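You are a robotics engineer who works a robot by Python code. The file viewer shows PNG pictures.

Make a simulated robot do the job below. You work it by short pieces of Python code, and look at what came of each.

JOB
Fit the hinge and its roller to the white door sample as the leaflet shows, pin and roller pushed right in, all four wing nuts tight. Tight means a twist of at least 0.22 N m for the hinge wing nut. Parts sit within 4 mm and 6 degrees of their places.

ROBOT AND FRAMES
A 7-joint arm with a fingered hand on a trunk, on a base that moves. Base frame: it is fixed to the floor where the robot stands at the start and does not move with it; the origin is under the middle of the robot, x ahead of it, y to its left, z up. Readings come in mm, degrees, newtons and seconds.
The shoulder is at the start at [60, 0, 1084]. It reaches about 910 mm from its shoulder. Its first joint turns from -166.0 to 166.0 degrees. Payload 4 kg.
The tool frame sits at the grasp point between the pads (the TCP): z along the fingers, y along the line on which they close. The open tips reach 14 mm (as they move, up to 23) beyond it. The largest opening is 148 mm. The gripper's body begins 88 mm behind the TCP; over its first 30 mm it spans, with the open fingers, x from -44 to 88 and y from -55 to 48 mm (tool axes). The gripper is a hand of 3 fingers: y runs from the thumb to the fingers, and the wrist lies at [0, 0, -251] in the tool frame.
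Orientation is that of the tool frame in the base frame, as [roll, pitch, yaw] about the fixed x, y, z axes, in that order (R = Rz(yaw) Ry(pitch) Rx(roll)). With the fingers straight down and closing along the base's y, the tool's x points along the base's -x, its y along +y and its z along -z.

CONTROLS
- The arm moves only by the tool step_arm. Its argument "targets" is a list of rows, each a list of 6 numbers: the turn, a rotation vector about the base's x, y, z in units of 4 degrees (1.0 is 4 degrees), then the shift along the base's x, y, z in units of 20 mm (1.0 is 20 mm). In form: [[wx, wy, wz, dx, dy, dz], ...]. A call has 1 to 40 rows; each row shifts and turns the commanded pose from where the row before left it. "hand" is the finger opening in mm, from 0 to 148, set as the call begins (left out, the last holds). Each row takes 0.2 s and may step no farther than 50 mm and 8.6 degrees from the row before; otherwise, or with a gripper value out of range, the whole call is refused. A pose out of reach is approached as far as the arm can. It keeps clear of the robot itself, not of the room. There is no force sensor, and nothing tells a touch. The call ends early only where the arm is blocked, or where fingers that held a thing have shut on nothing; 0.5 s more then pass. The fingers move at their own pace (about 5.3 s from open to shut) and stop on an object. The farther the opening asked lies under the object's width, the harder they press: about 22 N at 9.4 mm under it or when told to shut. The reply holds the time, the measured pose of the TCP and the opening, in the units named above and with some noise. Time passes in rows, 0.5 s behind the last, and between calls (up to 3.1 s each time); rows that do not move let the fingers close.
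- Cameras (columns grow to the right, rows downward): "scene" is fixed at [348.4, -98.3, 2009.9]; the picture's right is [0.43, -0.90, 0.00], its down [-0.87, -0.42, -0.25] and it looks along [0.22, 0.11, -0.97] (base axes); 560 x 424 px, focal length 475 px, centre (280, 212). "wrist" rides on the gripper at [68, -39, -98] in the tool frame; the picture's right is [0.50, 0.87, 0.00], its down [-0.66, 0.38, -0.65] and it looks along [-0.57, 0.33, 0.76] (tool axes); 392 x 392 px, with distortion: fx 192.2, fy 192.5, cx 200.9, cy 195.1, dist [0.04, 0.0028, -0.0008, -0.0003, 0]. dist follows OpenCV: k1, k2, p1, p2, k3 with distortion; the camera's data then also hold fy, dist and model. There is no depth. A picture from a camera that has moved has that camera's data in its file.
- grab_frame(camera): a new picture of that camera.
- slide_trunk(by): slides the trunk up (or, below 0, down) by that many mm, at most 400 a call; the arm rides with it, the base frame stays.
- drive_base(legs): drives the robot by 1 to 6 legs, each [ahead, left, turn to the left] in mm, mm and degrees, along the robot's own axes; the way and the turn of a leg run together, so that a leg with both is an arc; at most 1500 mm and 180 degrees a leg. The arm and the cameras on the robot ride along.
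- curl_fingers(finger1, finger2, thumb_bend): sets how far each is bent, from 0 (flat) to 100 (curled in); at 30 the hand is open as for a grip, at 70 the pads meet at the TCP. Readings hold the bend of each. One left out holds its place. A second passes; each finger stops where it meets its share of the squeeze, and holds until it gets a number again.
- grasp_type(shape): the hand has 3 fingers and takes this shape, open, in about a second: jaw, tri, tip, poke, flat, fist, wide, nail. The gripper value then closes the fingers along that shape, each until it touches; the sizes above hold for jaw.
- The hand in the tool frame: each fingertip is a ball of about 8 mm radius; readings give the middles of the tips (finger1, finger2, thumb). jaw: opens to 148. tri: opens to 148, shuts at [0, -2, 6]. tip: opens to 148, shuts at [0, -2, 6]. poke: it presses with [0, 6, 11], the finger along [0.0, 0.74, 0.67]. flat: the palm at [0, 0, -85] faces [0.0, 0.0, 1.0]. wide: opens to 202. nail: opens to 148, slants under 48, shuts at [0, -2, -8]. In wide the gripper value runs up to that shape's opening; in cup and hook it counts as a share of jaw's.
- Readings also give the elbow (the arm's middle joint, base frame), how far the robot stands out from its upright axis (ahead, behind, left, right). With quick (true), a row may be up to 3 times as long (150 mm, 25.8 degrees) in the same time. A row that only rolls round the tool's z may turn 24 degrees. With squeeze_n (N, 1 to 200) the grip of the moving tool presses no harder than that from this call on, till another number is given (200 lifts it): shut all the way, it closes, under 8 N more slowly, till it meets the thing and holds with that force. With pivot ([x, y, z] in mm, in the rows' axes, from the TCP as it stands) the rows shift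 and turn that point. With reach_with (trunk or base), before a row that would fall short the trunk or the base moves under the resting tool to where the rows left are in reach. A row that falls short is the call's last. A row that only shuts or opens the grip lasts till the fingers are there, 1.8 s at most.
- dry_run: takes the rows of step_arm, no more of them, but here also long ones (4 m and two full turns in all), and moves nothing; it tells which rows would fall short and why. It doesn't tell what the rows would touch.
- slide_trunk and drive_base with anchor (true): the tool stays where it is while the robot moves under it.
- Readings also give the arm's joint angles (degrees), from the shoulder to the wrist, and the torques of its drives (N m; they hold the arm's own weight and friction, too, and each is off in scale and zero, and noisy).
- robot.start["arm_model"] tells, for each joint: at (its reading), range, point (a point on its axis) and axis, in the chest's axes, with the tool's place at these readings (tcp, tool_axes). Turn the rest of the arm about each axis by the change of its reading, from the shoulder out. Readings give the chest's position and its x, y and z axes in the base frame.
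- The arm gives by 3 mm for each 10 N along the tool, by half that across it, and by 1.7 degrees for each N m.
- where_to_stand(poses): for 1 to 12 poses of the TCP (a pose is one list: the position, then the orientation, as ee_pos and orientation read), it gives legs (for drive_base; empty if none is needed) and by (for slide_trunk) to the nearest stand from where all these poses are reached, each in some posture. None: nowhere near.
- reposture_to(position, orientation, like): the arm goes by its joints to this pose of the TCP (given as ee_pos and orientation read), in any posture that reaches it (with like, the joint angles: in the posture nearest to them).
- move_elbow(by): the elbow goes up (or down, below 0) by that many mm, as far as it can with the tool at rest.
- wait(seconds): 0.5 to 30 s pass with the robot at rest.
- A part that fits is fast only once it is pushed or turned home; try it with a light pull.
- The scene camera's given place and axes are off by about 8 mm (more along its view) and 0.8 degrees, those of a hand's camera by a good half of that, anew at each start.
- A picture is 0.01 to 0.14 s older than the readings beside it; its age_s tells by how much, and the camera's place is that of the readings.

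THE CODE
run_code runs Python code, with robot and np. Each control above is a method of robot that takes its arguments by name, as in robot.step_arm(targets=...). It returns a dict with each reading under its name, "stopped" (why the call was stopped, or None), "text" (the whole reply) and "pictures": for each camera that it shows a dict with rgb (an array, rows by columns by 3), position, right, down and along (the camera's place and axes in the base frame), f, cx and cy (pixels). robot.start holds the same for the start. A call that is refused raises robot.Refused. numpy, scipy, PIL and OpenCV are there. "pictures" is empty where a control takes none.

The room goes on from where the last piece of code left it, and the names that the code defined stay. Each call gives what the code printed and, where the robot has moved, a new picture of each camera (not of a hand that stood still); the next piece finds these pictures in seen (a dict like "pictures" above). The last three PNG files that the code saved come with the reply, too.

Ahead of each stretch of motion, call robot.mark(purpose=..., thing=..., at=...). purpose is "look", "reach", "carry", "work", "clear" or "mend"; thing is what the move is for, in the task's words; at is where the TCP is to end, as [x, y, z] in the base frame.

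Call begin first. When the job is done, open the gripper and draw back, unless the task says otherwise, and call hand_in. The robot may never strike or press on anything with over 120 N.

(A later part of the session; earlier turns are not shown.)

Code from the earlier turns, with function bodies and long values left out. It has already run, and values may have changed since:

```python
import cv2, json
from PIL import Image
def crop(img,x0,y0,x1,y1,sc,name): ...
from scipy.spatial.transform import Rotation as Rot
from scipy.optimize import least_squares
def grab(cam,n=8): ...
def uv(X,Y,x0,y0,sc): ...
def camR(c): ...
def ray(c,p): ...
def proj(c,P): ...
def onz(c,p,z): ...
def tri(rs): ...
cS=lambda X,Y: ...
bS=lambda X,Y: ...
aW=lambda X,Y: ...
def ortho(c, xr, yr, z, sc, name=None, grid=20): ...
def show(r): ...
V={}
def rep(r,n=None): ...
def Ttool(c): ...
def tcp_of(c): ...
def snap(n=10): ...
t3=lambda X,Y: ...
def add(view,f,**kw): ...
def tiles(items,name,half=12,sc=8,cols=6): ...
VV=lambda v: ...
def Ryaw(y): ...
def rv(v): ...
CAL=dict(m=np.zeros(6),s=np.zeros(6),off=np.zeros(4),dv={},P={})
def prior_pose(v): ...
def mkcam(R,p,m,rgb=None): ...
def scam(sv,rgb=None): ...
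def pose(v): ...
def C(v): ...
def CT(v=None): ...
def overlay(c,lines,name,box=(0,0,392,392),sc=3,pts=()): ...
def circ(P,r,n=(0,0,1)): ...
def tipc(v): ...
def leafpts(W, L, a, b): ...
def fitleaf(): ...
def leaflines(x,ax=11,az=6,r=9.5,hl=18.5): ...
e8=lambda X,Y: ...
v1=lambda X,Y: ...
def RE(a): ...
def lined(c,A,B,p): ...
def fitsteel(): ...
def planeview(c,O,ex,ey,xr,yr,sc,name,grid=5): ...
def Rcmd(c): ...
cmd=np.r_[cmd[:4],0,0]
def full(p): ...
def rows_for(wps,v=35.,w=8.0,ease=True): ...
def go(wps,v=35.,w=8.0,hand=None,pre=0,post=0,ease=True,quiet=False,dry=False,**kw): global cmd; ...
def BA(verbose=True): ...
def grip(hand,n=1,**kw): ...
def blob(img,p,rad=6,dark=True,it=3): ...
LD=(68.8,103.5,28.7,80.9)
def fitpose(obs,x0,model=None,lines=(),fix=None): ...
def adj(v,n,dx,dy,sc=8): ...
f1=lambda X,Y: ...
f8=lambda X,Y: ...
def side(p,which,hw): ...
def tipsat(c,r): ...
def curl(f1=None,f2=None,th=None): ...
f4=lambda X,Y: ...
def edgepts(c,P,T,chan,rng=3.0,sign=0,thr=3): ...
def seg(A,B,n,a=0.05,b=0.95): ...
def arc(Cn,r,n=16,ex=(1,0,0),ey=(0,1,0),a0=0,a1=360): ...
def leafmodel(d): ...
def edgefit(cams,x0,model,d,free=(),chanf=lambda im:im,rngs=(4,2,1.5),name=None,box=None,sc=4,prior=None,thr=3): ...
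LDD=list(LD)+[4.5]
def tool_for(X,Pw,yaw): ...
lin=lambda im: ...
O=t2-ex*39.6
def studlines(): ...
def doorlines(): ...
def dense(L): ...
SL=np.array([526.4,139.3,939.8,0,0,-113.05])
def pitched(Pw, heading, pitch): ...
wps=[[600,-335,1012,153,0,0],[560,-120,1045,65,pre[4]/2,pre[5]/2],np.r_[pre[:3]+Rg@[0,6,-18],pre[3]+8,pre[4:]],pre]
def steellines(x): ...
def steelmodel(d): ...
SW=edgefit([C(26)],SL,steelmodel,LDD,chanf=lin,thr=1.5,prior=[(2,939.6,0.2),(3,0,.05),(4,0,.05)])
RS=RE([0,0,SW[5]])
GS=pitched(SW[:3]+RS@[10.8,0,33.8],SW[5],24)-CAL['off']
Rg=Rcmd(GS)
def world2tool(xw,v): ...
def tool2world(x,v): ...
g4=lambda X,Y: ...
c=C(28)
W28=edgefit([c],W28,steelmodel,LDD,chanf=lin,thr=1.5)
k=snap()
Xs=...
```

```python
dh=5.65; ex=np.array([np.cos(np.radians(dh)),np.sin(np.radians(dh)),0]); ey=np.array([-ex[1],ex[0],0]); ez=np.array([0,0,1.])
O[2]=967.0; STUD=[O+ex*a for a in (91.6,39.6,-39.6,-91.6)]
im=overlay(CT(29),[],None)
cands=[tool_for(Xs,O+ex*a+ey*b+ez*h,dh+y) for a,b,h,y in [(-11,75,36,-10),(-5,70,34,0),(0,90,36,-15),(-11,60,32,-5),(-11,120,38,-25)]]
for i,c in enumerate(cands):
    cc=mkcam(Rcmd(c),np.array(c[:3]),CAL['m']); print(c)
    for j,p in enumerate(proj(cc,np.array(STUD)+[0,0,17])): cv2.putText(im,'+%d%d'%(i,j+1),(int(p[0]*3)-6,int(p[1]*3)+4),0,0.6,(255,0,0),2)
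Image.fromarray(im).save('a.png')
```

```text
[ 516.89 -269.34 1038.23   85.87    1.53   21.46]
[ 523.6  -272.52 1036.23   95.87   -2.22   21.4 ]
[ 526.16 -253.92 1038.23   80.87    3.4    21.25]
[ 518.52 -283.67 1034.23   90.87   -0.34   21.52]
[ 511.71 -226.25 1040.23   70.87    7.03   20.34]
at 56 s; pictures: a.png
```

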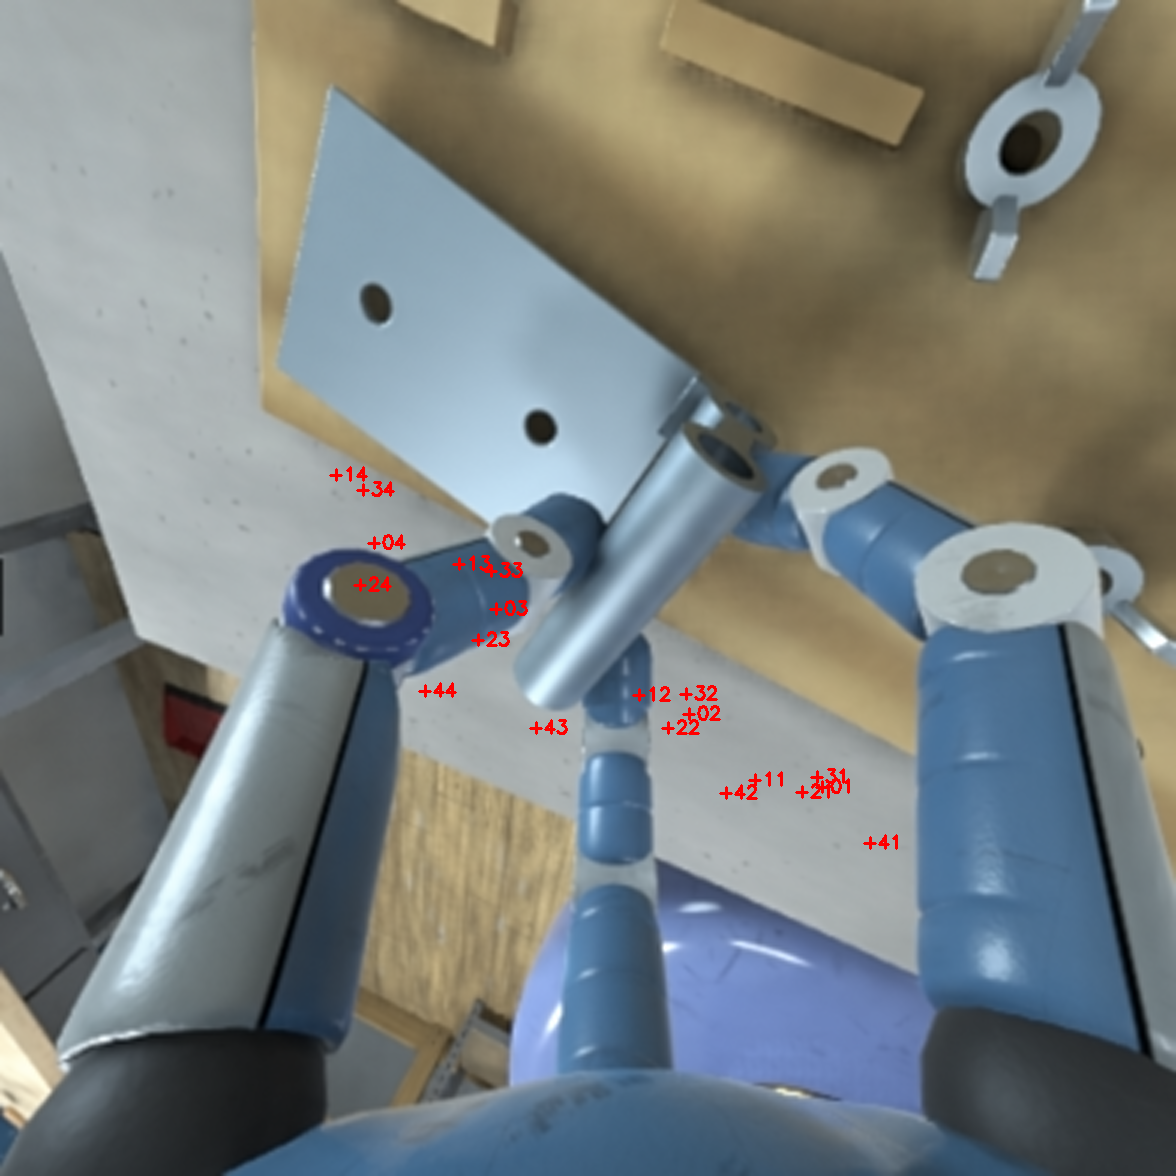

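```python
w1=tool_for(Xs,[526,128,990],-110); w2=tool_for(Xs,[520,20,1006],-80); w3=tool_for(Xs,[514,-150,1006],-35); print(w1,w2,w3)
go([w1,w2,w3,cands[3]],v=25,w=6); k=snap(); V[k]['touch']=True
X=edgefit([CT(k)],Xs,steelmodel,LDD,chanf=lin,thr=1.5,rngs=(6,3,1.5),name='b.png',box=(70,10,330,260)); print(tool2world(X,k))
def doorlines():
    f=lambda a,b:O+ex*a+ey*b
    return [dense([f(s_*1.4+.4,-34),f(s_*129.3+.4,-34),f(s_*129.3+.4,184),f(s_*1.4+.4,184),f(s_*1.4+.4,-34)]) for s_ in(1,-1)]
overlay(C(k),studlines()+doorlines(),'a.png')
```

```text
[ 522.23  121.99 1025.23  -19.78   20.25   -7.27] [ 519.74   12.91 1041.23   10.22   21.17    3.84] [ 518.83 -155.2  1041.23   55.22   12.26   17.68]
rows 26 t 61.2 stop None 
 cmd [ 518.52 -283.67 1034.23   90.87   -0.34   21.52] ee [518.2, -282.5, 1035.7] [-158.4, -0.1, 90.7] gap 24.2 bend [56.0, 57.0, 70.0] 
 tips [[27.4, 18.8, 6.3], [-27.4, 19.6, 5.6], [0.1, -8.6, 6.0]] 
 q [29.9, 31.4, 5.3, 80.2, -11.9, 88.4, -23.3] tau [0.59, -24.56, 0.07, -9.85, -0.46, 0.58, -0.08]
view 30
fit [  0.98   7.2   36.2  182.07  19.16  92.21] n 82 med 0.18
[ 512.22 -282.63 1000.25    1.32    2.44   -1.38]
at 61 s; pictures: scene, wrist, b.png, a.png
```

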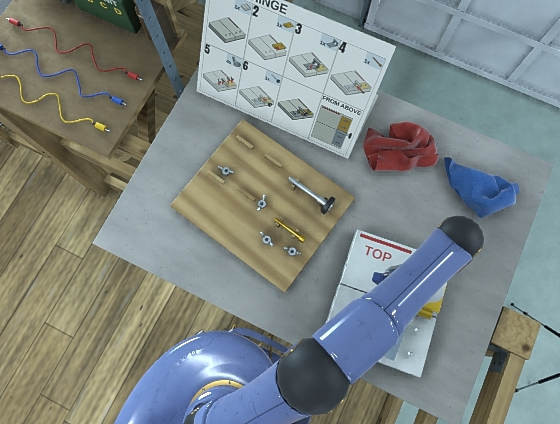

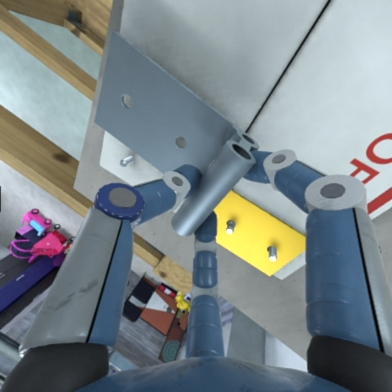

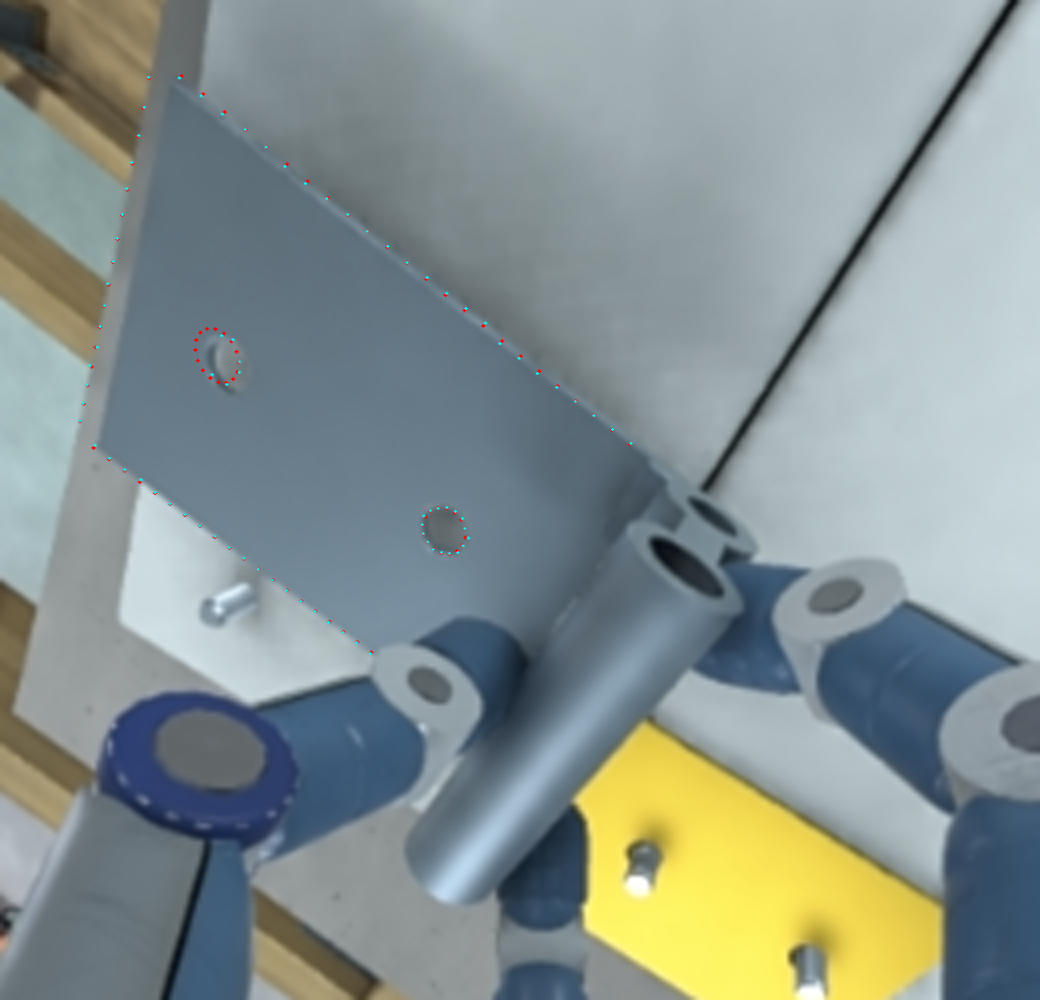

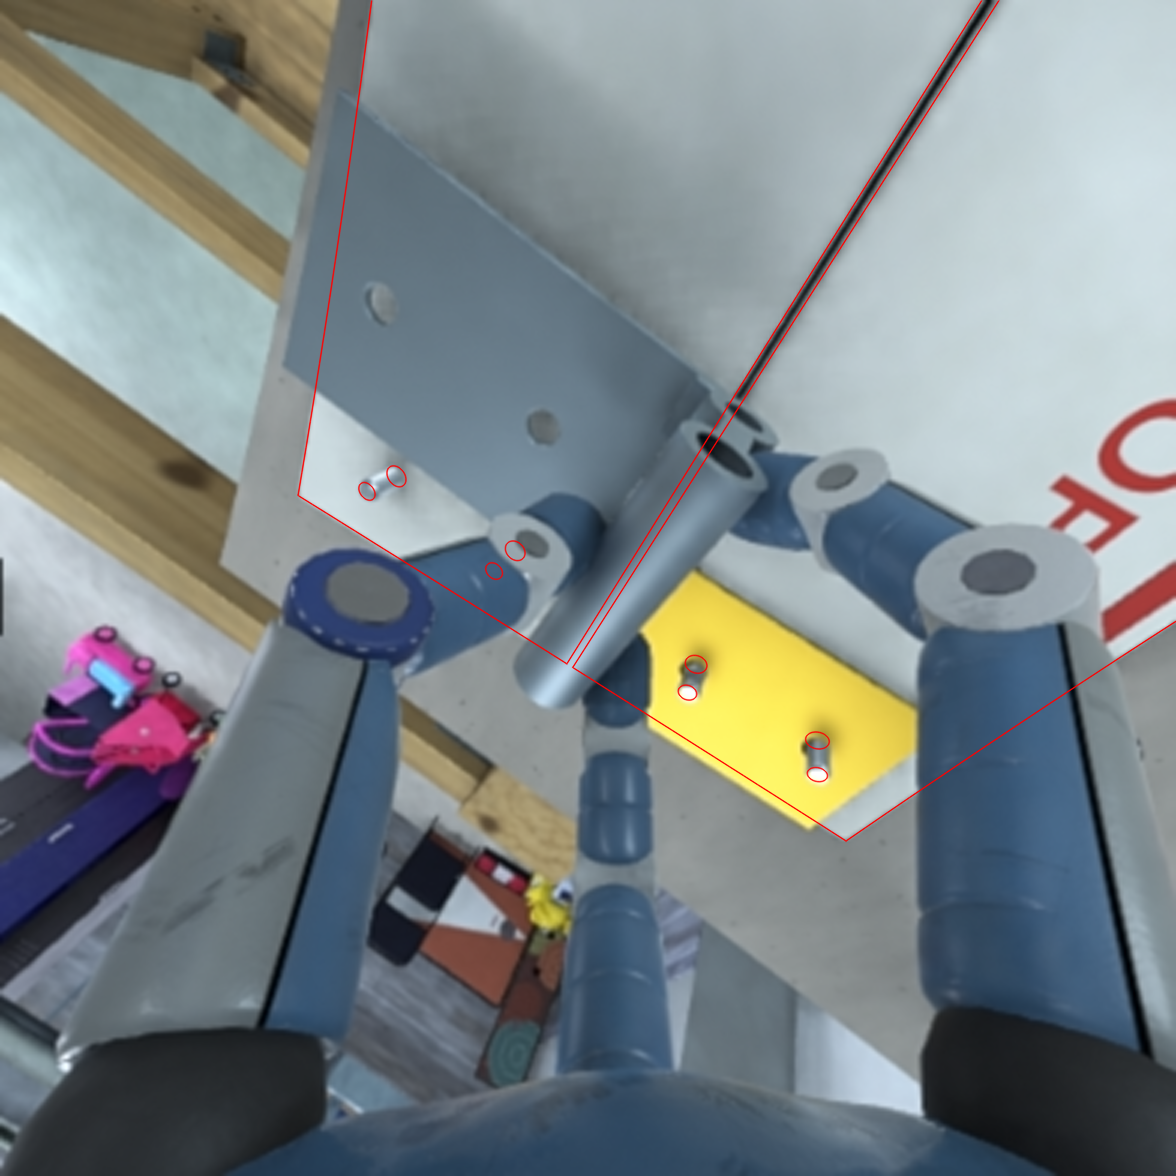

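```python
def steelmodel2(d):
    W,L,a,b,rh,tx,tz,tr=d
    S_=[seg([-30,-W/2,0],[-L,-W/2,0],20),seg([-L,-W/2,0],[-L,W/2,0],16),seg([-L,W/2,0],[-4,W/2,0],12),arc([-a,0,0],rh),arc([-b,0,0],rh),arc([tx,W/2,tz],tr,20,(1,0,0),(0,0,1))]
    return np.vstack([s_[0] for s_ in S_]),np.vstack([s_[1] for s_ in S_])
SD=LDD+[11.3,36.8,6]
o_=edgefit([C(26),C(4),C(5)],SW,steelmodel2,SD,free=(5,6,7),chanf=lin,thr=1.5,rngs=(2,1.5,1))
o2=edgefit([CT(29)],Xs,steelmodel2,SD,free=(5,6,7),chanf=lin,thr=1.5,rngs=(2,1.5,1))
SD[5:]=list(o_[6:])
ct=CT(30)
X=fitpose([(ct,'bc3',g4(171,83)),(ct,'bc2',g4(96,450)),(ct,'bh2',g4(229,365)),(ct,'bh1',g4(445,530)),(ct,[SD[5],34.4,SD[6]],g4(688,567))],Xs)
X=edgefit([ct],X,steelmodel2,SD,chanf=lin,thr=1.0,rngs=(1.5,1.,1.),name='b.png',box=(80,15,270,190),sc=6); print(tool2world(X,30))
planeview(C(30),O+ez*17,ex,ey,(-110,110),(-20,20),6,'a.png',10);
```

```text
fit [ 525.95  139.46  939.21   -0.18    0.44 -113.58   12.01   37.08    6.39] n 191 med 0.168
fit [  1.56   6.53  35.29 180.2   21.46  90.23  10.91  35.86   6.3 ] n 93 med 0.114
pose [  1.26   6.97  36.77 179.61  22.56  89.9 ] +- [0.38 0.22 1.18 0.23 0.49 0.16] 
 res [ 0.03  0.01  0.32 -0.29 -0.36  0.27 -0.23 -0.02  0.18 -0.01]
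fit [  1.15   6.67  36.85 179.61  22.53  89.89] n 92 med 0.103
[ 511.48 -282.46  999.83   -0.29   -0.92    0.8 ]
at 61 s; pictures: b.png, a.png
```

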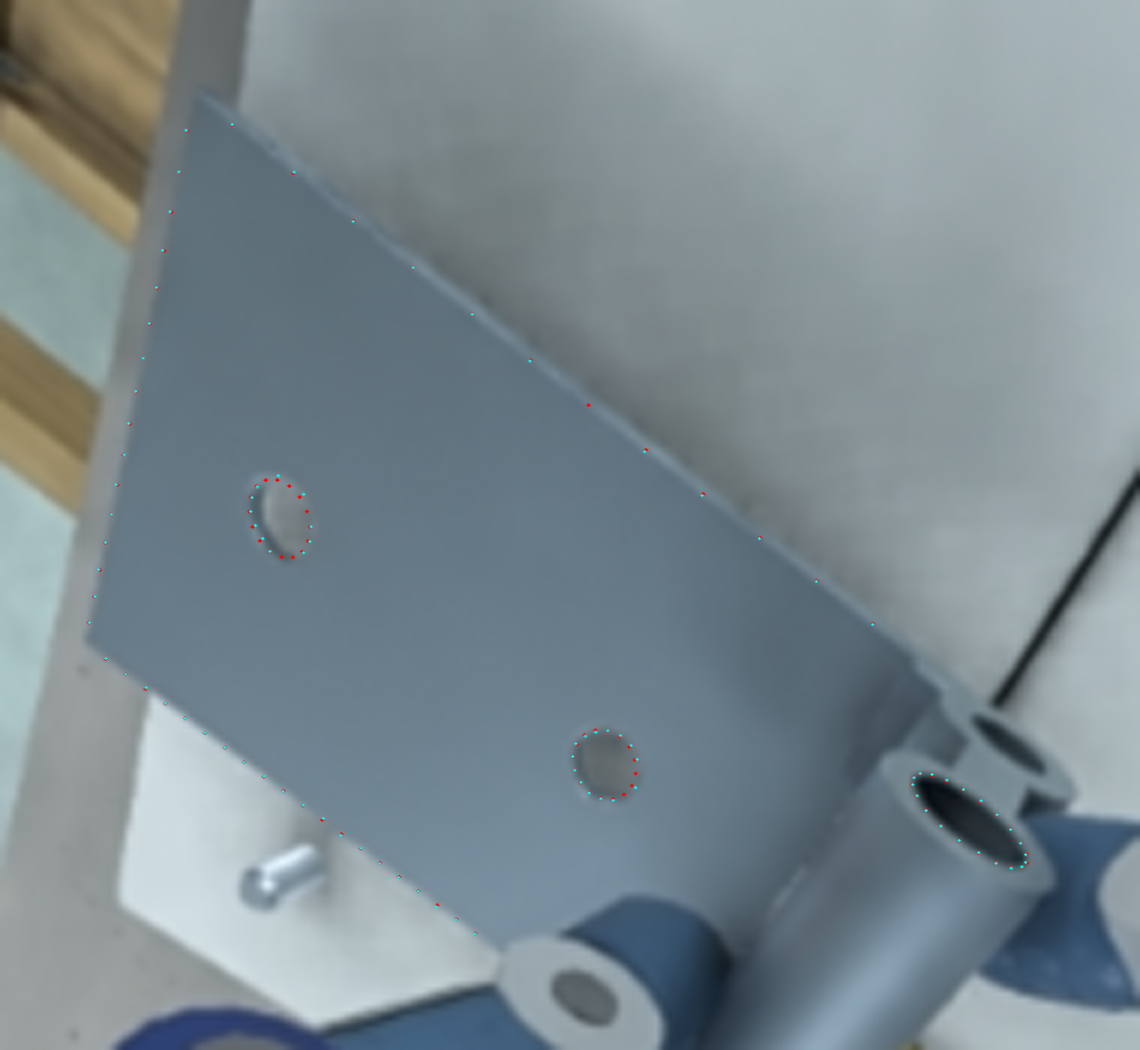

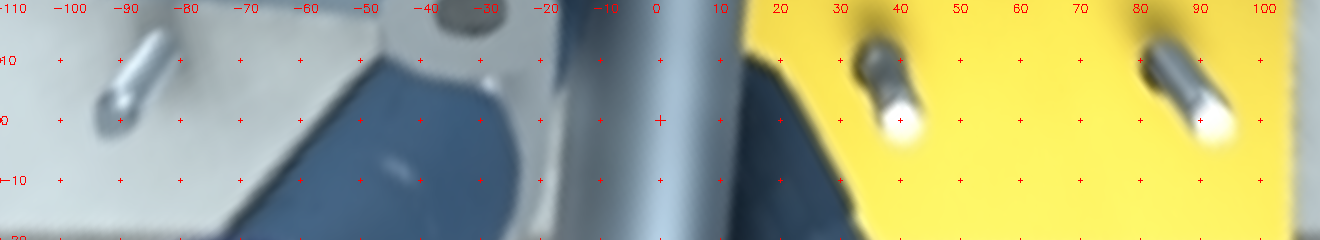

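```python
O=O+0.6*ex-0.1*ey; dh=5.45; ex=np.array([np.cos(np.radians(dh)),np.sin(np.radians(dh)),0]); ey=np.array([-ex[1],ex[0],0])
STUD=[O+ex*a for a in (91.5,39.4,-39.4,-91.5)]
SD[5:]=[10.85,35.9,6.3]
Xs=edgefit([ct],X,steelmodel2,SD,chanf=lin,thr=1.0,rngs=(1.5,1.,1.))
e30=pose(30)[1]-cmd[:3]; print(e30)
T=tool_for(Xs,STUD[2]+ex*28.7+ez*25.5,dh); T[:3]-=[0,0.3,-0.5]
go([np.r_[T[:3]+ey*10+ez*5,T[3:]],T],v=15,w=4); k=snap(16); V[k]['touch']=True
X=edgefit([CT(k)],Xs,steelmodel2,SD,chanf=lin,thr=1.0,rngs=(1.5,1.,1.),name='b.png',box=(80,15,270,190),sc=6)
def holeerr(X,k,pairs):
    w=tool2world(X,k); print('world',w,'pose-cmd',pose(k)[1]-cmd[:3])
    for n,S_ in pairs:
        d=w[:3]+RE(w[3:6])@leafpts(*LD)[n]-S_; print(n,np.array([d@ex,d@ey,d[2]]))
holeerr(X,k,(('bh1',STUD[2]),('bh2',STUD[3])))
planeview(C(k),O+ez*17,ex,ey,(-110,110),(-20,20),6,'a.png',10);planeview(C(k),O,ex,ey,(-140,60),(-50,110),6,'c.png',10);
```

```text
fit [  1.18   7.25  36.5  180.12  22.07  90.12] n 91 med 0.107
[0.35 0.1  2.32]
rows 5 t 62.7 stop None 
 cmd [ 525.45 -342.69 1029.55   95.54   -2.21   21.96] ee [523.3, -341.8, 1030.9] [-157.7, 0.0, 95.5] gap 24.2 bend [56.0, 57.0, 70.0] 
 tips [[27.4, 18.8, 6.3], [-27.4, 19.6, 5.6], [0.1, -8.6, 6.0]] 
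 q [33.2, 37.6, 4.2, 70.8, -15.2, 90.2, -32.6] tau [-0.5, -26.29, 0.09, -9.63, -0.6, 0.46, 0.0]
view 31
fit [  1.38   7.16  36.1  180.17  22.17  90.14] n 91 med 0.097
world [ 517.28 -341.82  994.64    0.04    0.09    5.31] pose-cmd [-1.02  0.21  1.21]
bh1 [-1.08  0.29 27.68]
bh2 [-1.18  0.42 27.76]
at 63 s; pictures: scene, wrist, b.png, a.png, c.png
```

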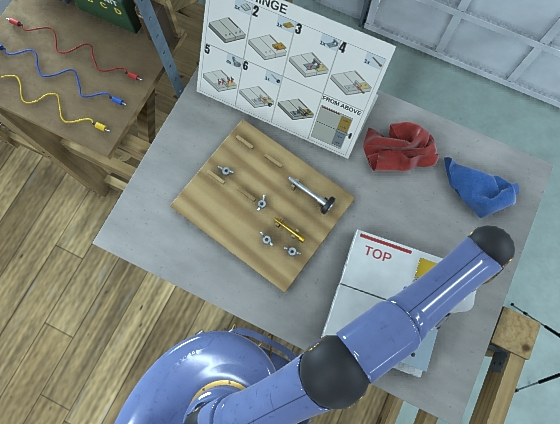

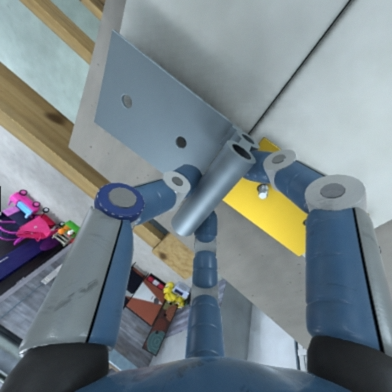

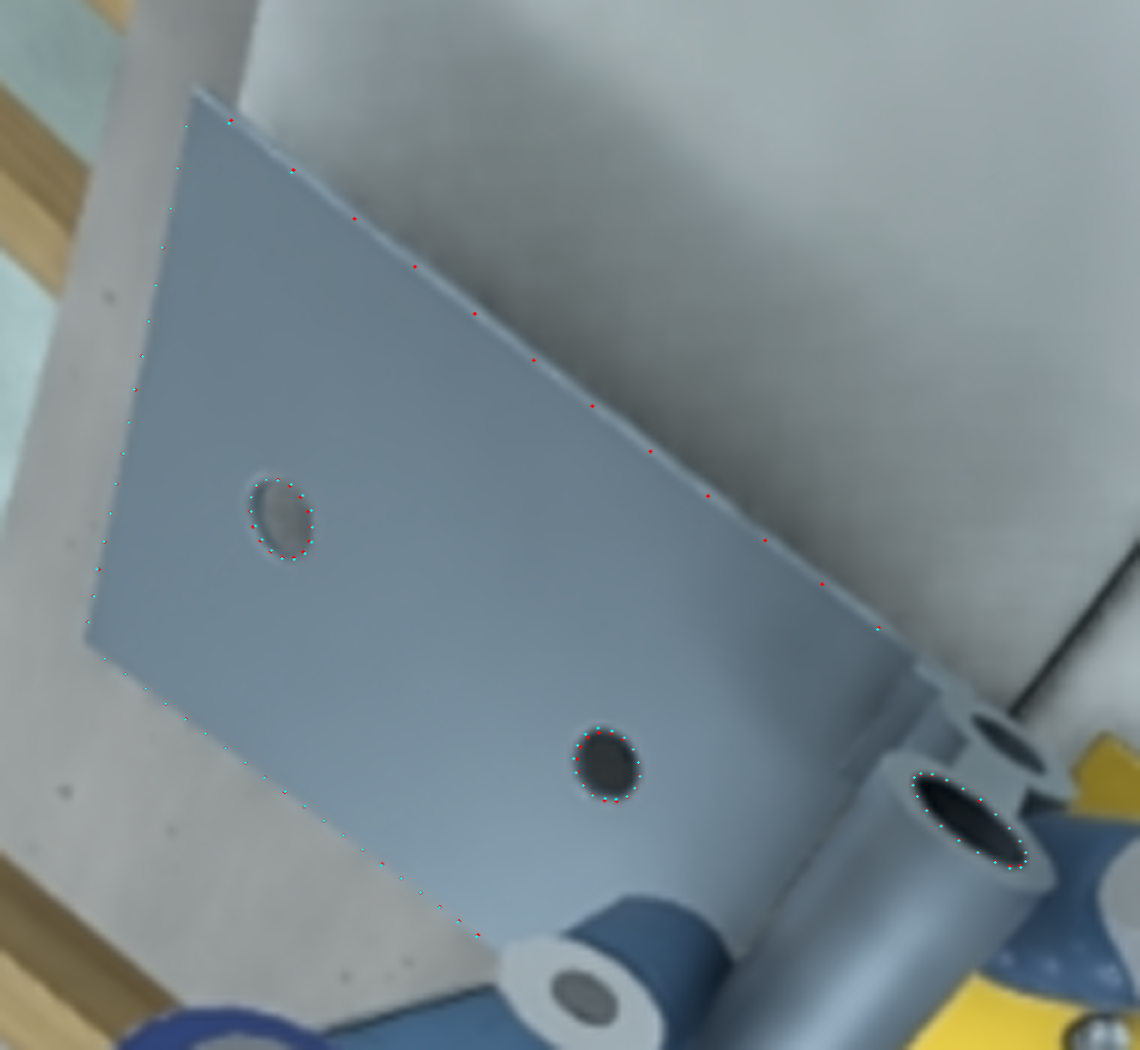

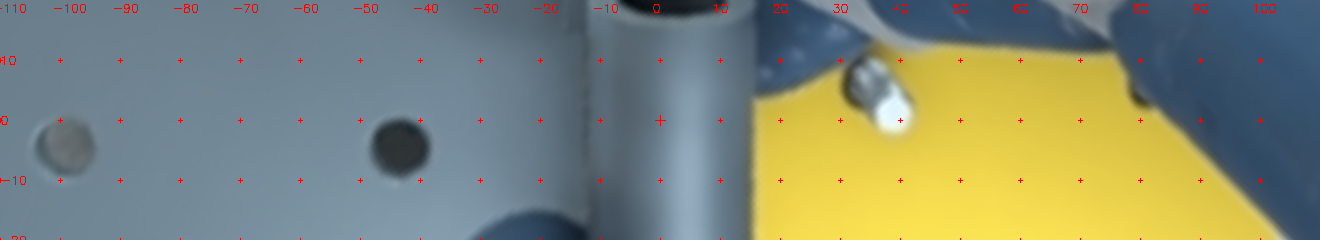

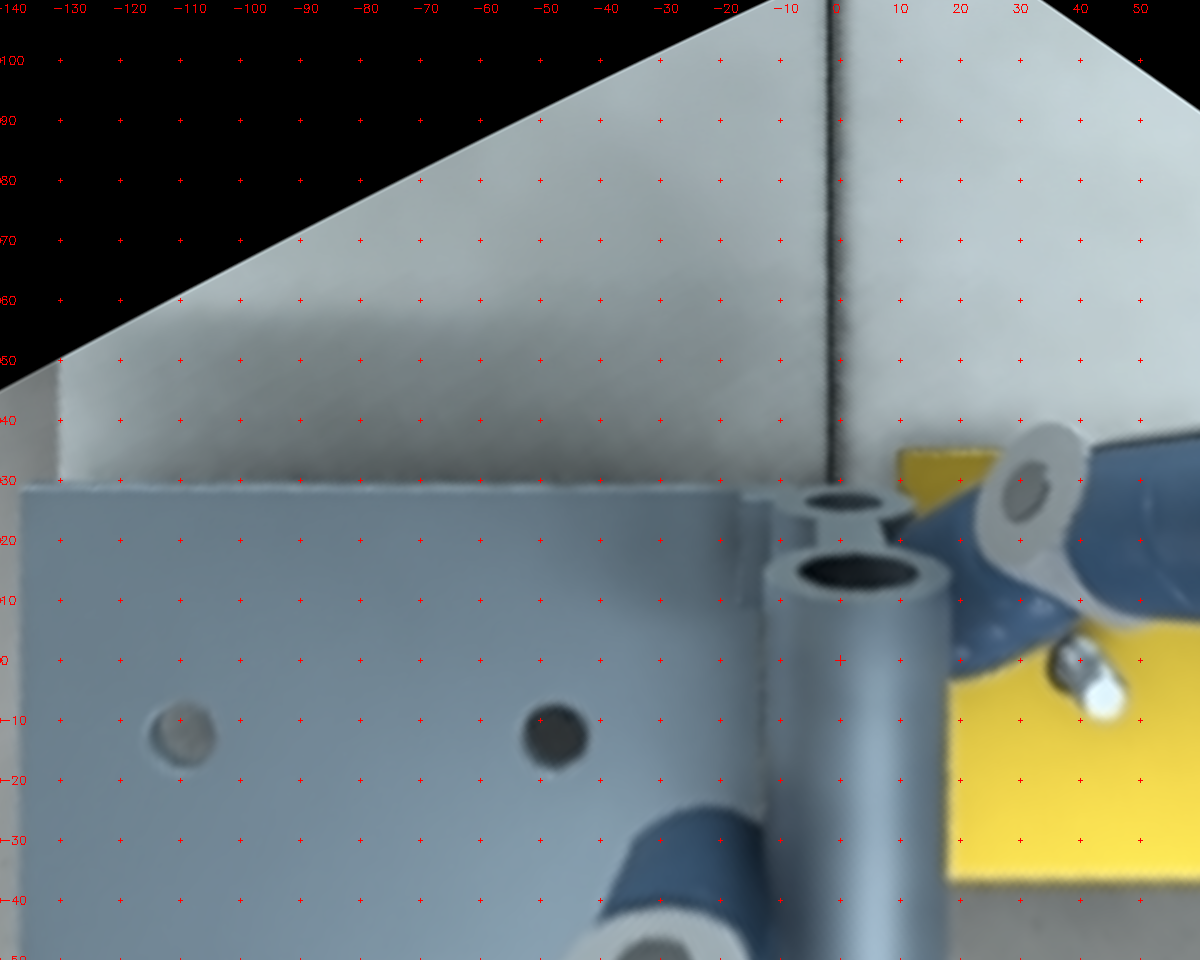

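```python
T=cmd+np.r_[0.4*ex+0.65*ey,0.1,0,0]
go([T-[0,0,4,0,0,0],T-[0,0,11.5,0,0,0]],v=4); k=snap(16); V[k]['touch']=True
X=edgefit([CT(k)],Xs,steelmodel2,SD,chanf=lin,thr=1.0,rngs=(2.5,1.5,1.))
holeerr(X,k,(('bh1',STUD[2]),('bh2',STUD[3])))
crop(V[k]['rgb'],80,15,300,250,5,'a.png')
```

```text
rows 4 t 63.7 stop None 
 cmd [ 525.78 -342.   1018.05   95.64   -2.21   21.96] ee [525.9, -341.4, 1017.7] [-157.7, 0.0, 95.5] gap 24.2 bend [56.0, 57.0, 70.0] 
 tips [[27.4, 18.8, 6.3], [-26.8, 17.9, 6.4], [0.1, -8.6, 6.0]] 
 q [33.0, 38.1, 4.2, 72.1, -15.2, 88.5, -32.0] tau [0.12, -26.26, 0.28, -9.71, -0.46, 0.4, -0.04]
view 32
fit [  2.41   6.49  33.27 180.26  23.    90.25] n 87 med 0.096
world [ 518.69 -340.22  983.84    0.07   -0.7     5.27] pose-cmd [-0.28  0.08 -0.96]
bh1 [ 0.48  1.77 16.49]
bh2 [ 0.38  1.94 15.86]
at 64 s; pictures: scene, wrist, a.png
```

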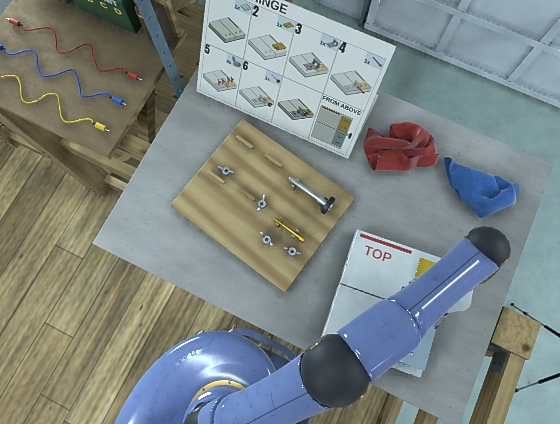

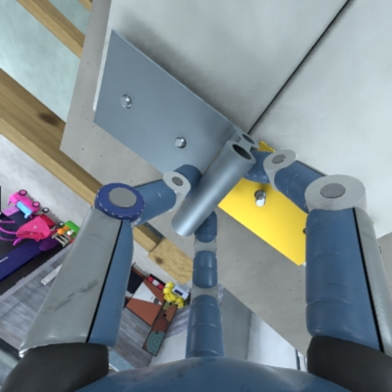

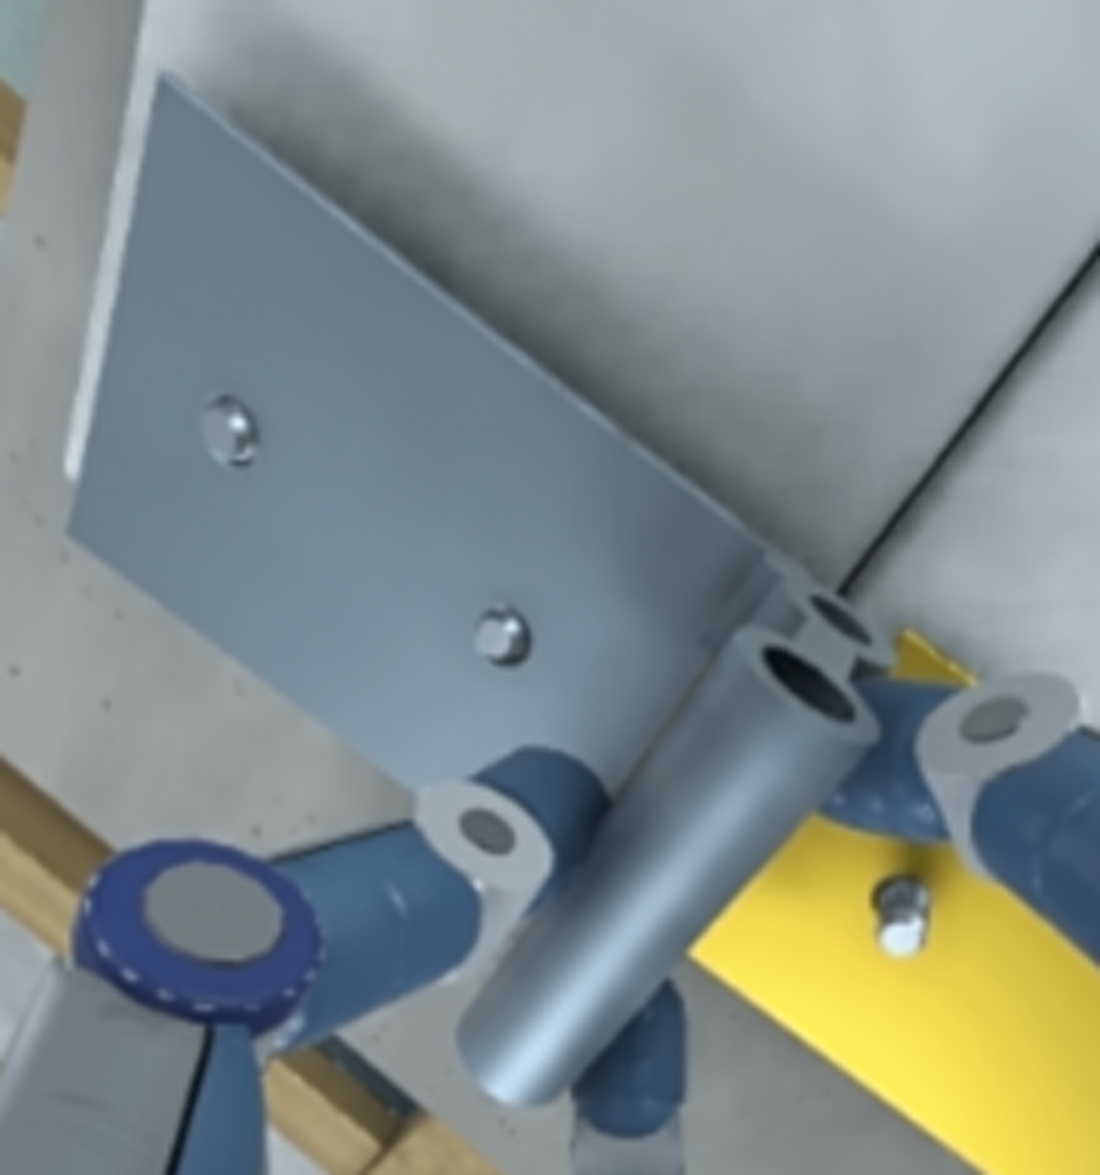

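```python
go(cmd-[0,0,14,0,0,0],v=4); k=snap(16); V[k]['touch']=True
X=edgefit([CT(k)],Xs,steelmodel2,SD,chanf=lin,thr=1.0,rngs=(1.5,1.5,1.))
holeerr(X,k,(('bh1',STUD[2]),('bh2',STUD[3])))
crop(V[k]['rgb'],80,15,300,250,5,'a.png')
```

```text
rows 5 t 64.9 stop None 
 cmd [ 525.78 -342.   1004.05   95.64   -2.21   21.96] ee [526.2, -340.9, 1006.3] [-157.8, 0.1, 95.5] gap 23.7 bend [56.0, 57.0, 70.0] 
 tips [[27.4, 18.8, 6.3], [-26.8, 17.9, 6.4], [0.1, -8.6, 6.0]] 
 q [33.0, 38.7, 4.1, 73.2, -15.2, 86.7, -31.6] tau [0.3, -22.18, -0.19, -7.44, -0.39, 0.33, 0.0]
view 33
fit [  2.18   5.93  33.59 180.24  21.9   90.22] n 83 med 0.112
world [ 519.33 -340.51  972.64   -0.03    0.29    5.29] pose-cmd [0.9  0.12 1.94]
bh1 [1.09 1.41 5.78]
bh2 [0.99 1.55 6.04]
at 65 s; pictures: scene, wrist, a.png
```

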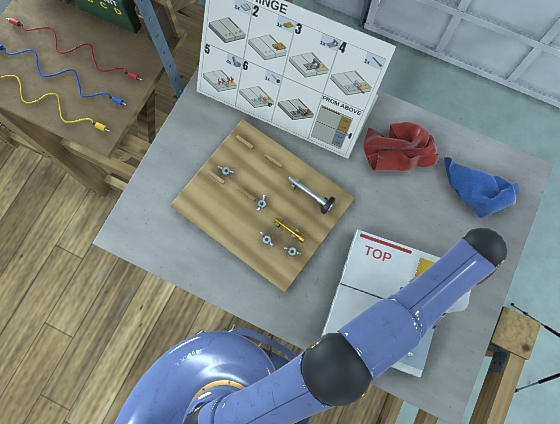

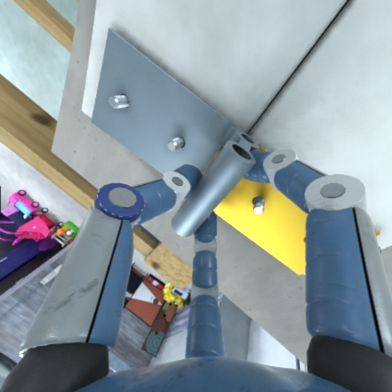

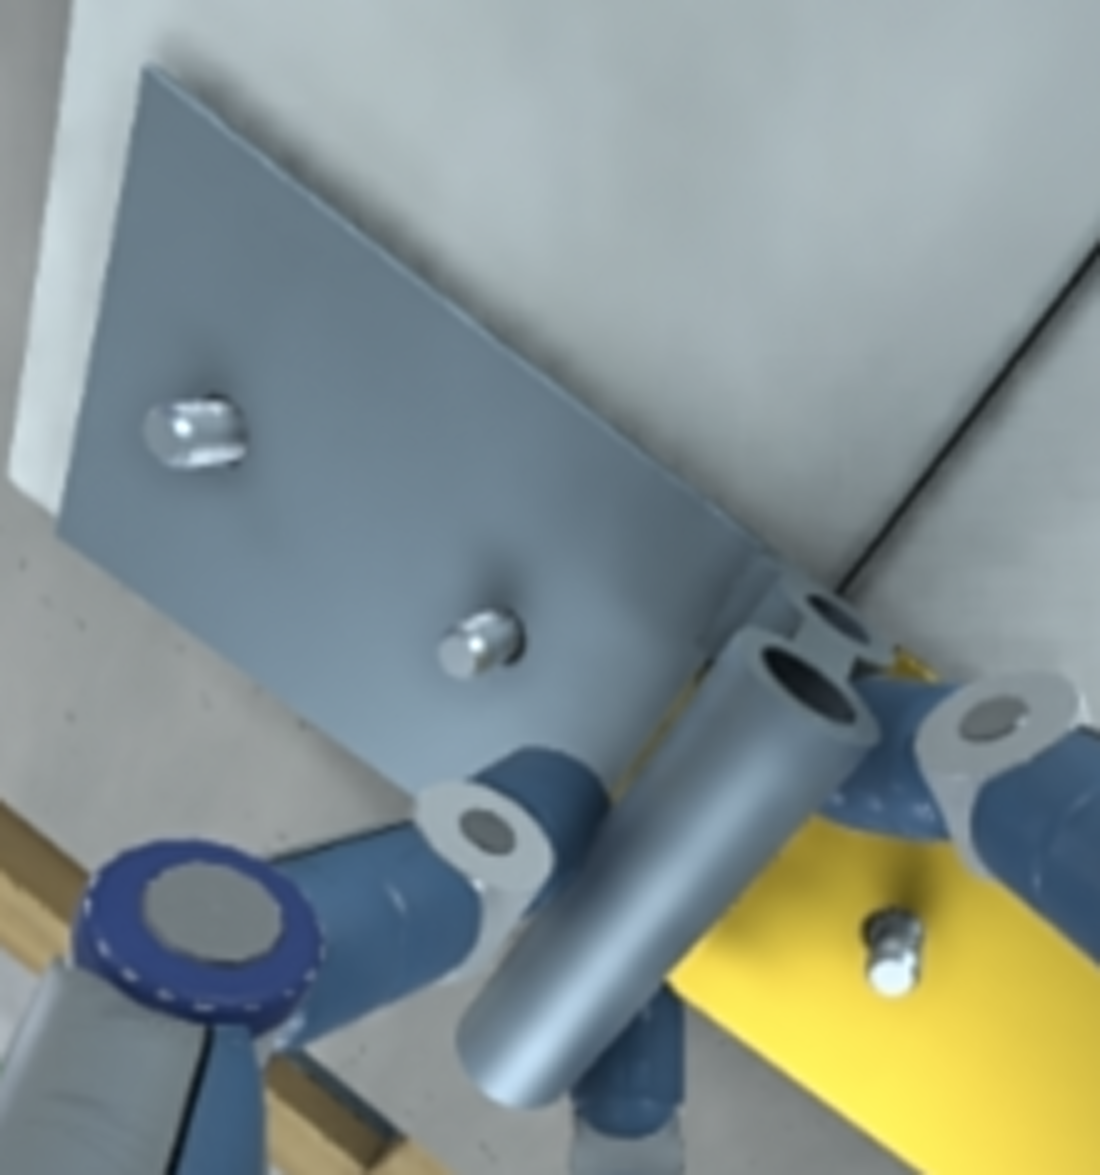

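```python
print('pin tip',*tri([ray(C(3),t3(762,320)),ray(C(2),t3(975,590)),ray(C(4),t3(286,529)),ray(C(9),t3(410,822))]))
print('pin end',*tri([ray(C(3),t3(525,435)),ray(C(2),t3(827,567)),ray(C('S'),bS(721,655))]))
print('rol tip',*tri([ray(C(3),t3(912,523)),ray(C(2),t3(935,713)),ray(C(4),t3(572,597)),ray(C(9),t3(643,762))]))
print('rol end',*tri([ray(C(2),t3(757,690)),ray(C(1),v1(585,853)),ray(C(0),uv(117,374,165,210,9))]))
a=planeview(C(3),[570,-10,965],[0.2,0.98,0],[-.98,.2,0],(-65,70),(-135,35),7,'a.png',10)
crop(V[2]['rgb'],240,150,345,250,10,'b.png');crop(V[9]['rgb'],90,220,255,325,7,'c.png')
```

```text
pin tip [583.16  37.47 959.84] [0.27 0.39 0.08 0.29]
pin end [564.02 -47.71 962.49] [0.73 0.48 0.94]
rol tip [683.57  48.01 968.32] [0.19 1.6  1.32 1.67]
rol end [654.59 -71.83 973.55] [1.64 1.64 2.79]
at 65 s; pictures: a.png, b.png, c.png
```

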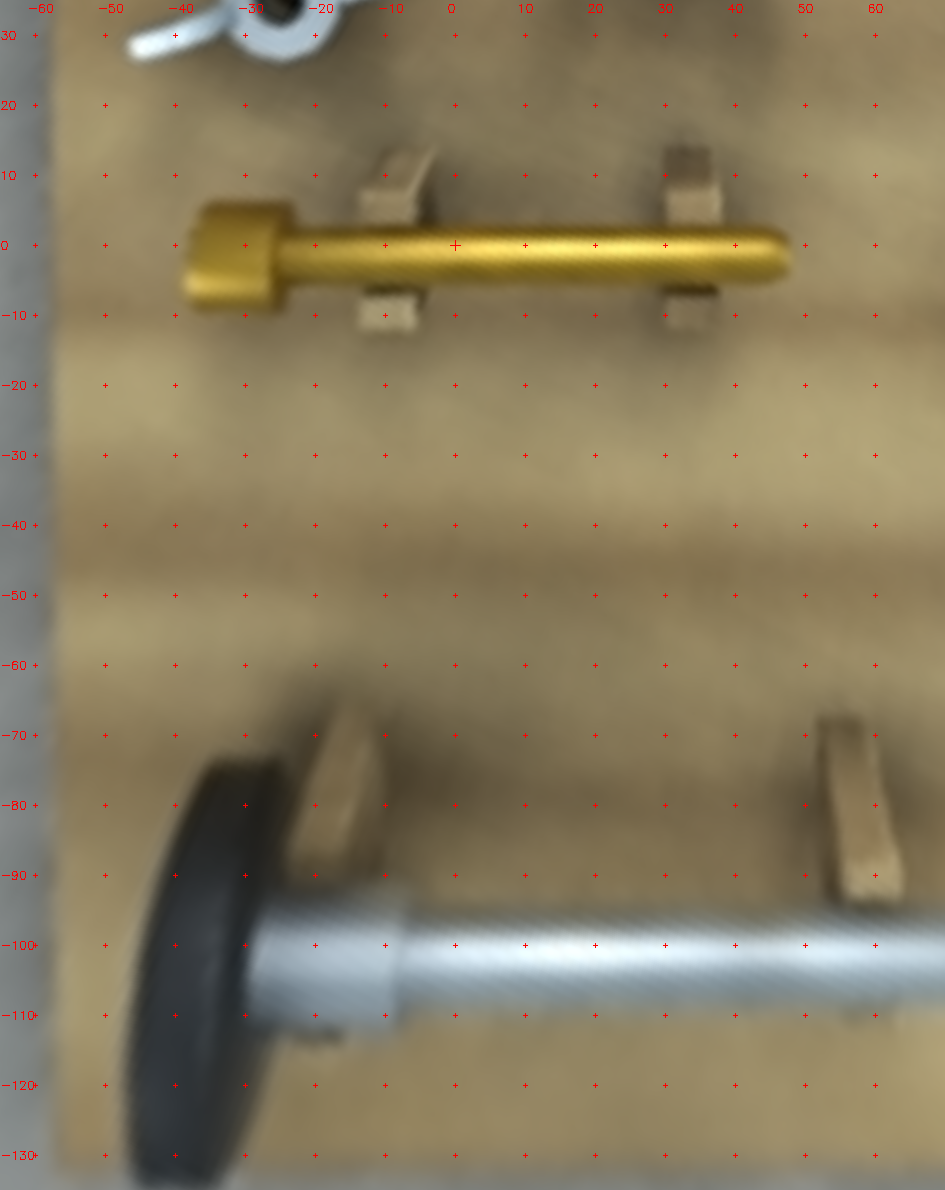

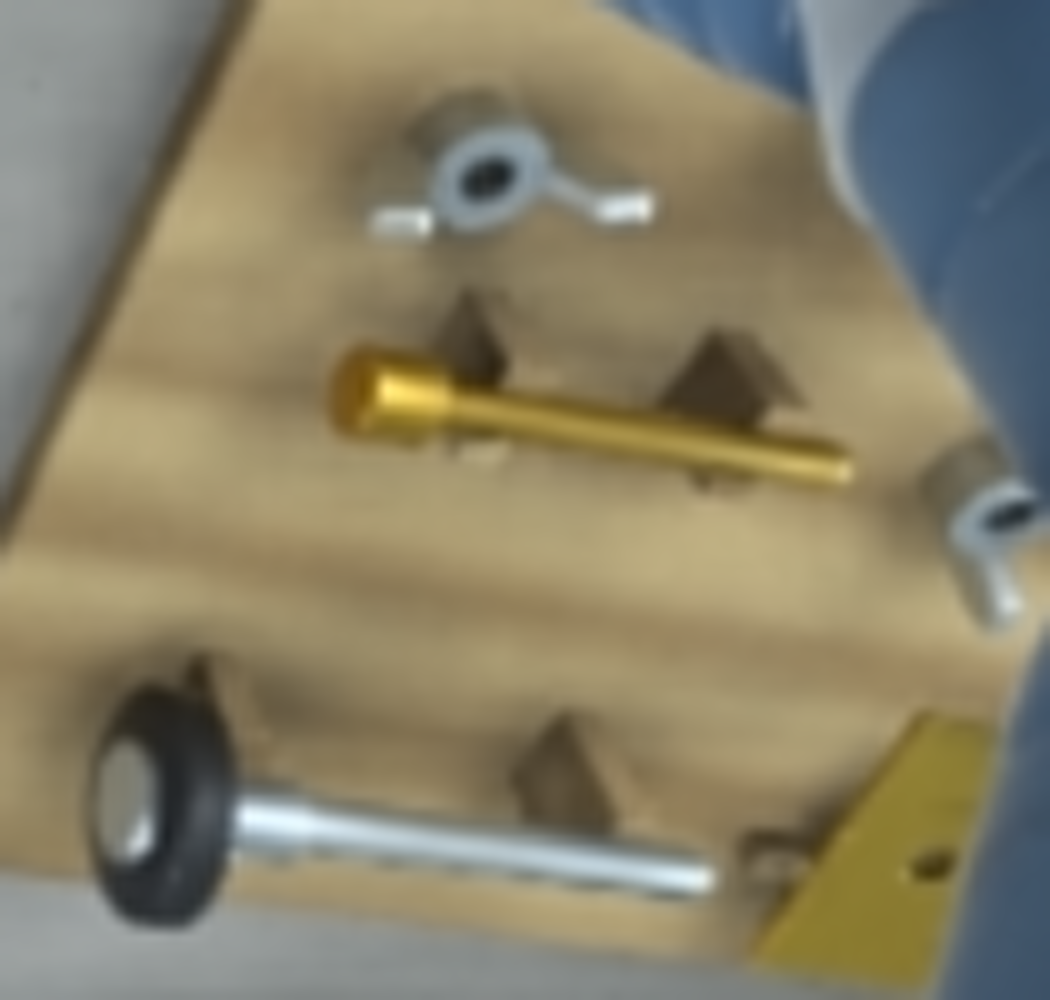

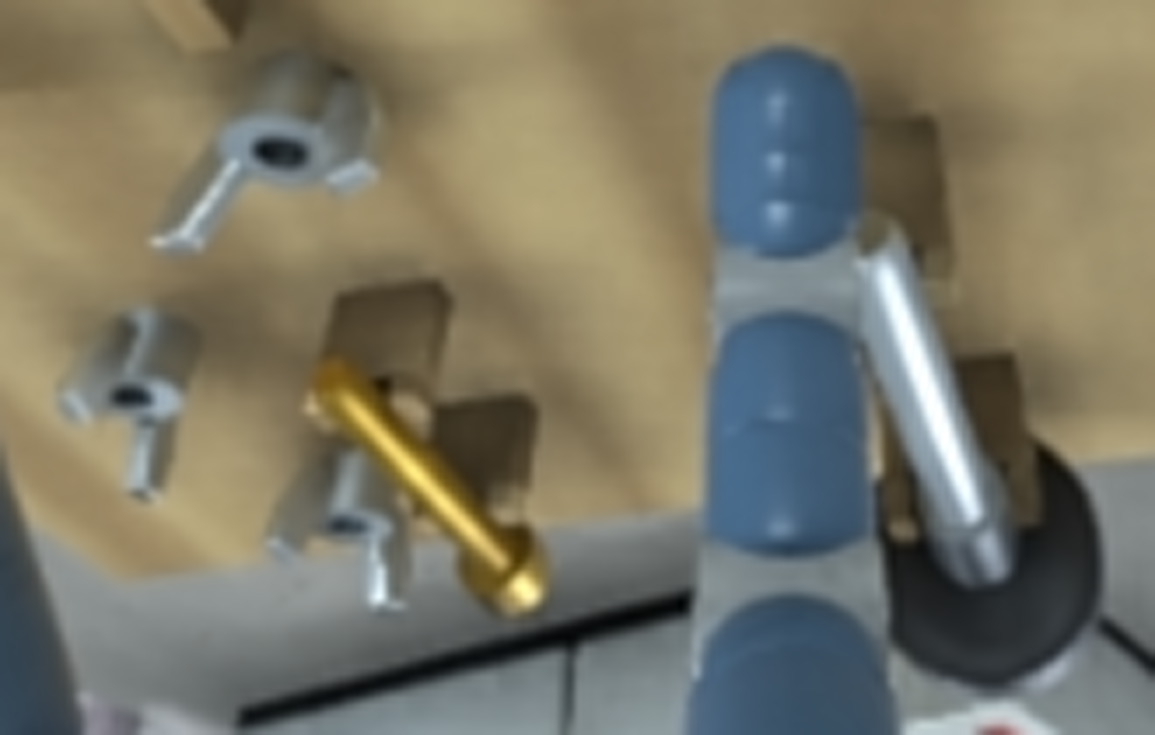

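```python
def axis_of(x): h,p=np.radians(x[3:5]); return np.array([np.cos(h)*np.cos(p),np.sin(h)*np.cos(p),np.sin(p)])
def rodpts(c,x,prof,rings=(),tip=None):
    a=axis_of(x); v=x[:3]-c['position']; n=np.cross(a,v); n/=np.linalg.norm(n); u=np.cross(n,a)  # u points away from the camera
    D=abs(v@u); P=[];T=[]
    for s0,s1,r,m in prof:
        for sg in(1,-1):
            o=r*(sg*n*np.sqrt(1-(r/D)**2)-u*r/D); p,t=seg(x[:3]+a*s0+o,x[:3]+a*s1+o,m,0,1); P.append(p);T.append(t)
    for s0,r,outward in rings:
        Cn=x[:3]+a*s0; seen=((c['position']-Cn)@a)*outward>0
        p,t=arc(Cn,r,7,n,u if seen else -u,30,150); P.append(p);T.append(t)
    if tip:
        Cn=x[:3]+a*tip[0]; w=Cn-c['position']; w/=np.linalg.norm(w); f=np.cross(w,n); f*=np.sign(f@a)
        p,t=arc(Cn,tip[1],5,n,f,50,130); P.append(p);T.append(t)
    return np.vstack(P),np.vstack(T)
def rodfit(cams,x0,shape,d,free=(),chanf=lin,rngs=(3,2,1.2),prior=(),name=None,sc=6,thr=1.0):
    x=np.r_[x0[:5],[d[i] for i in free]].astype(float); d=np.array(d,float); chs=[chanf(c['rgb']) for c in cams]
    def mp(c,x):
        dd=d.copy(); dd[list(free)]=x[5:]; return rodpts(c,x,*shape(dd))
    for rng in rngs:
        E=[edgepts(c,*mp(c,x),ch,rng,thr=thr) for c,ch in zip(cams,chs)]
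        def res(x):
            r=np.concatenate([(((proj(c,mp(c,x)[0])-e)*n).sum(1))[ok] for c,(e,n,ok) in zip(cams,E)])
            r=np.sign(r)*0.3*np.sqrt(np.log1p((r/0.3)**2))
            return np.r_[r,[((x[i] if isinstance(i,int) else i(x))-v)/sg*0.5 for i,v,sg in prior]]
        so=least_squares(res,x); x=so.x
    print('rod',x,'n',len(so.fun),'med',round(float(np.median(np.abs(so.fun))),3))
    if name:
        ims=[]
        for c,(e,n,ok) in zip(cams,E):
            p=proj(c,mp(c,x)[0]); box=(max(0,int(p[:,0].min())-15),max(0,int(p[:,1].min())-15),min(392,int(p[:,0].max())+15),min(392,int(p[:,1].max())+15))
            im=overlay(c,[],None,box,sc)
            for a in p: cv2.circle(im,tuple(np.round(((a-box[:2]+.5)*sc-.5)*16).astype(int).tolist()),24,(255,0,0),-1,cv2.LINE_AA,4)
            for a in e[ok]: cv2.circle(im,tuple(np.round(((a-box[:2]+.5)*sc-.5)*16).astype(int).tolist()),14,(0,255,255),-1,cv2.LINE_AA,4)
            ims.append(im)
        H=max(i.shape[0] for i in ims); Image.fromarray(np.hstack([np.pad(i,((0,H-i.shape[0]),(0,0),(0,0))) for i in ims])).save(name)
    return x
def pinshape(d): L,rs,hl,rh=d; return [(hl+5,L-9,rs,16),(1,hl-1,rh,5)],[(0,rh,-1)],(L-2.5,2.5)
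def yellow(im):
    im=np.asarray(im,float); return 200*(1-(im[...,2]+8)/(im[...,0]+8))
PD=[87,4,12,7]
PN=rodfit([C(v) for v in (3,2,4,9)],[564.4,-47.7,961,77.5,0],pinshape,PD,free=(0,1,3),chanf=yellow,name='a.png',sc=4,thr=3)
def rolshape(d): L,rs,rw,w0,w1,rc=d; return [(42,L-9,rs,16),(22,32,rc,4)],[(w0,rw,-1)],(L-2.5,2.5)
RD=[122,5.5,23,4,13,7]
RL=rodfit([C(v) for v in (3,2,4,9)],[657,-71.8,969,77.5,0],rolshape,RD,free=(0,1,2,5),name='b.png',sc=3)
```

```text
rod [566.01 -47.45 959.75  78.47  -0.51  86.25   3.93   7.23] n 187 med 0.175
rod [659.57 -70.03 969.84  78.54  -0.02 117.74   3.69  24.32   4.51] n 143 med 0.162
at 65 s; pictures: a.png, b.png
```

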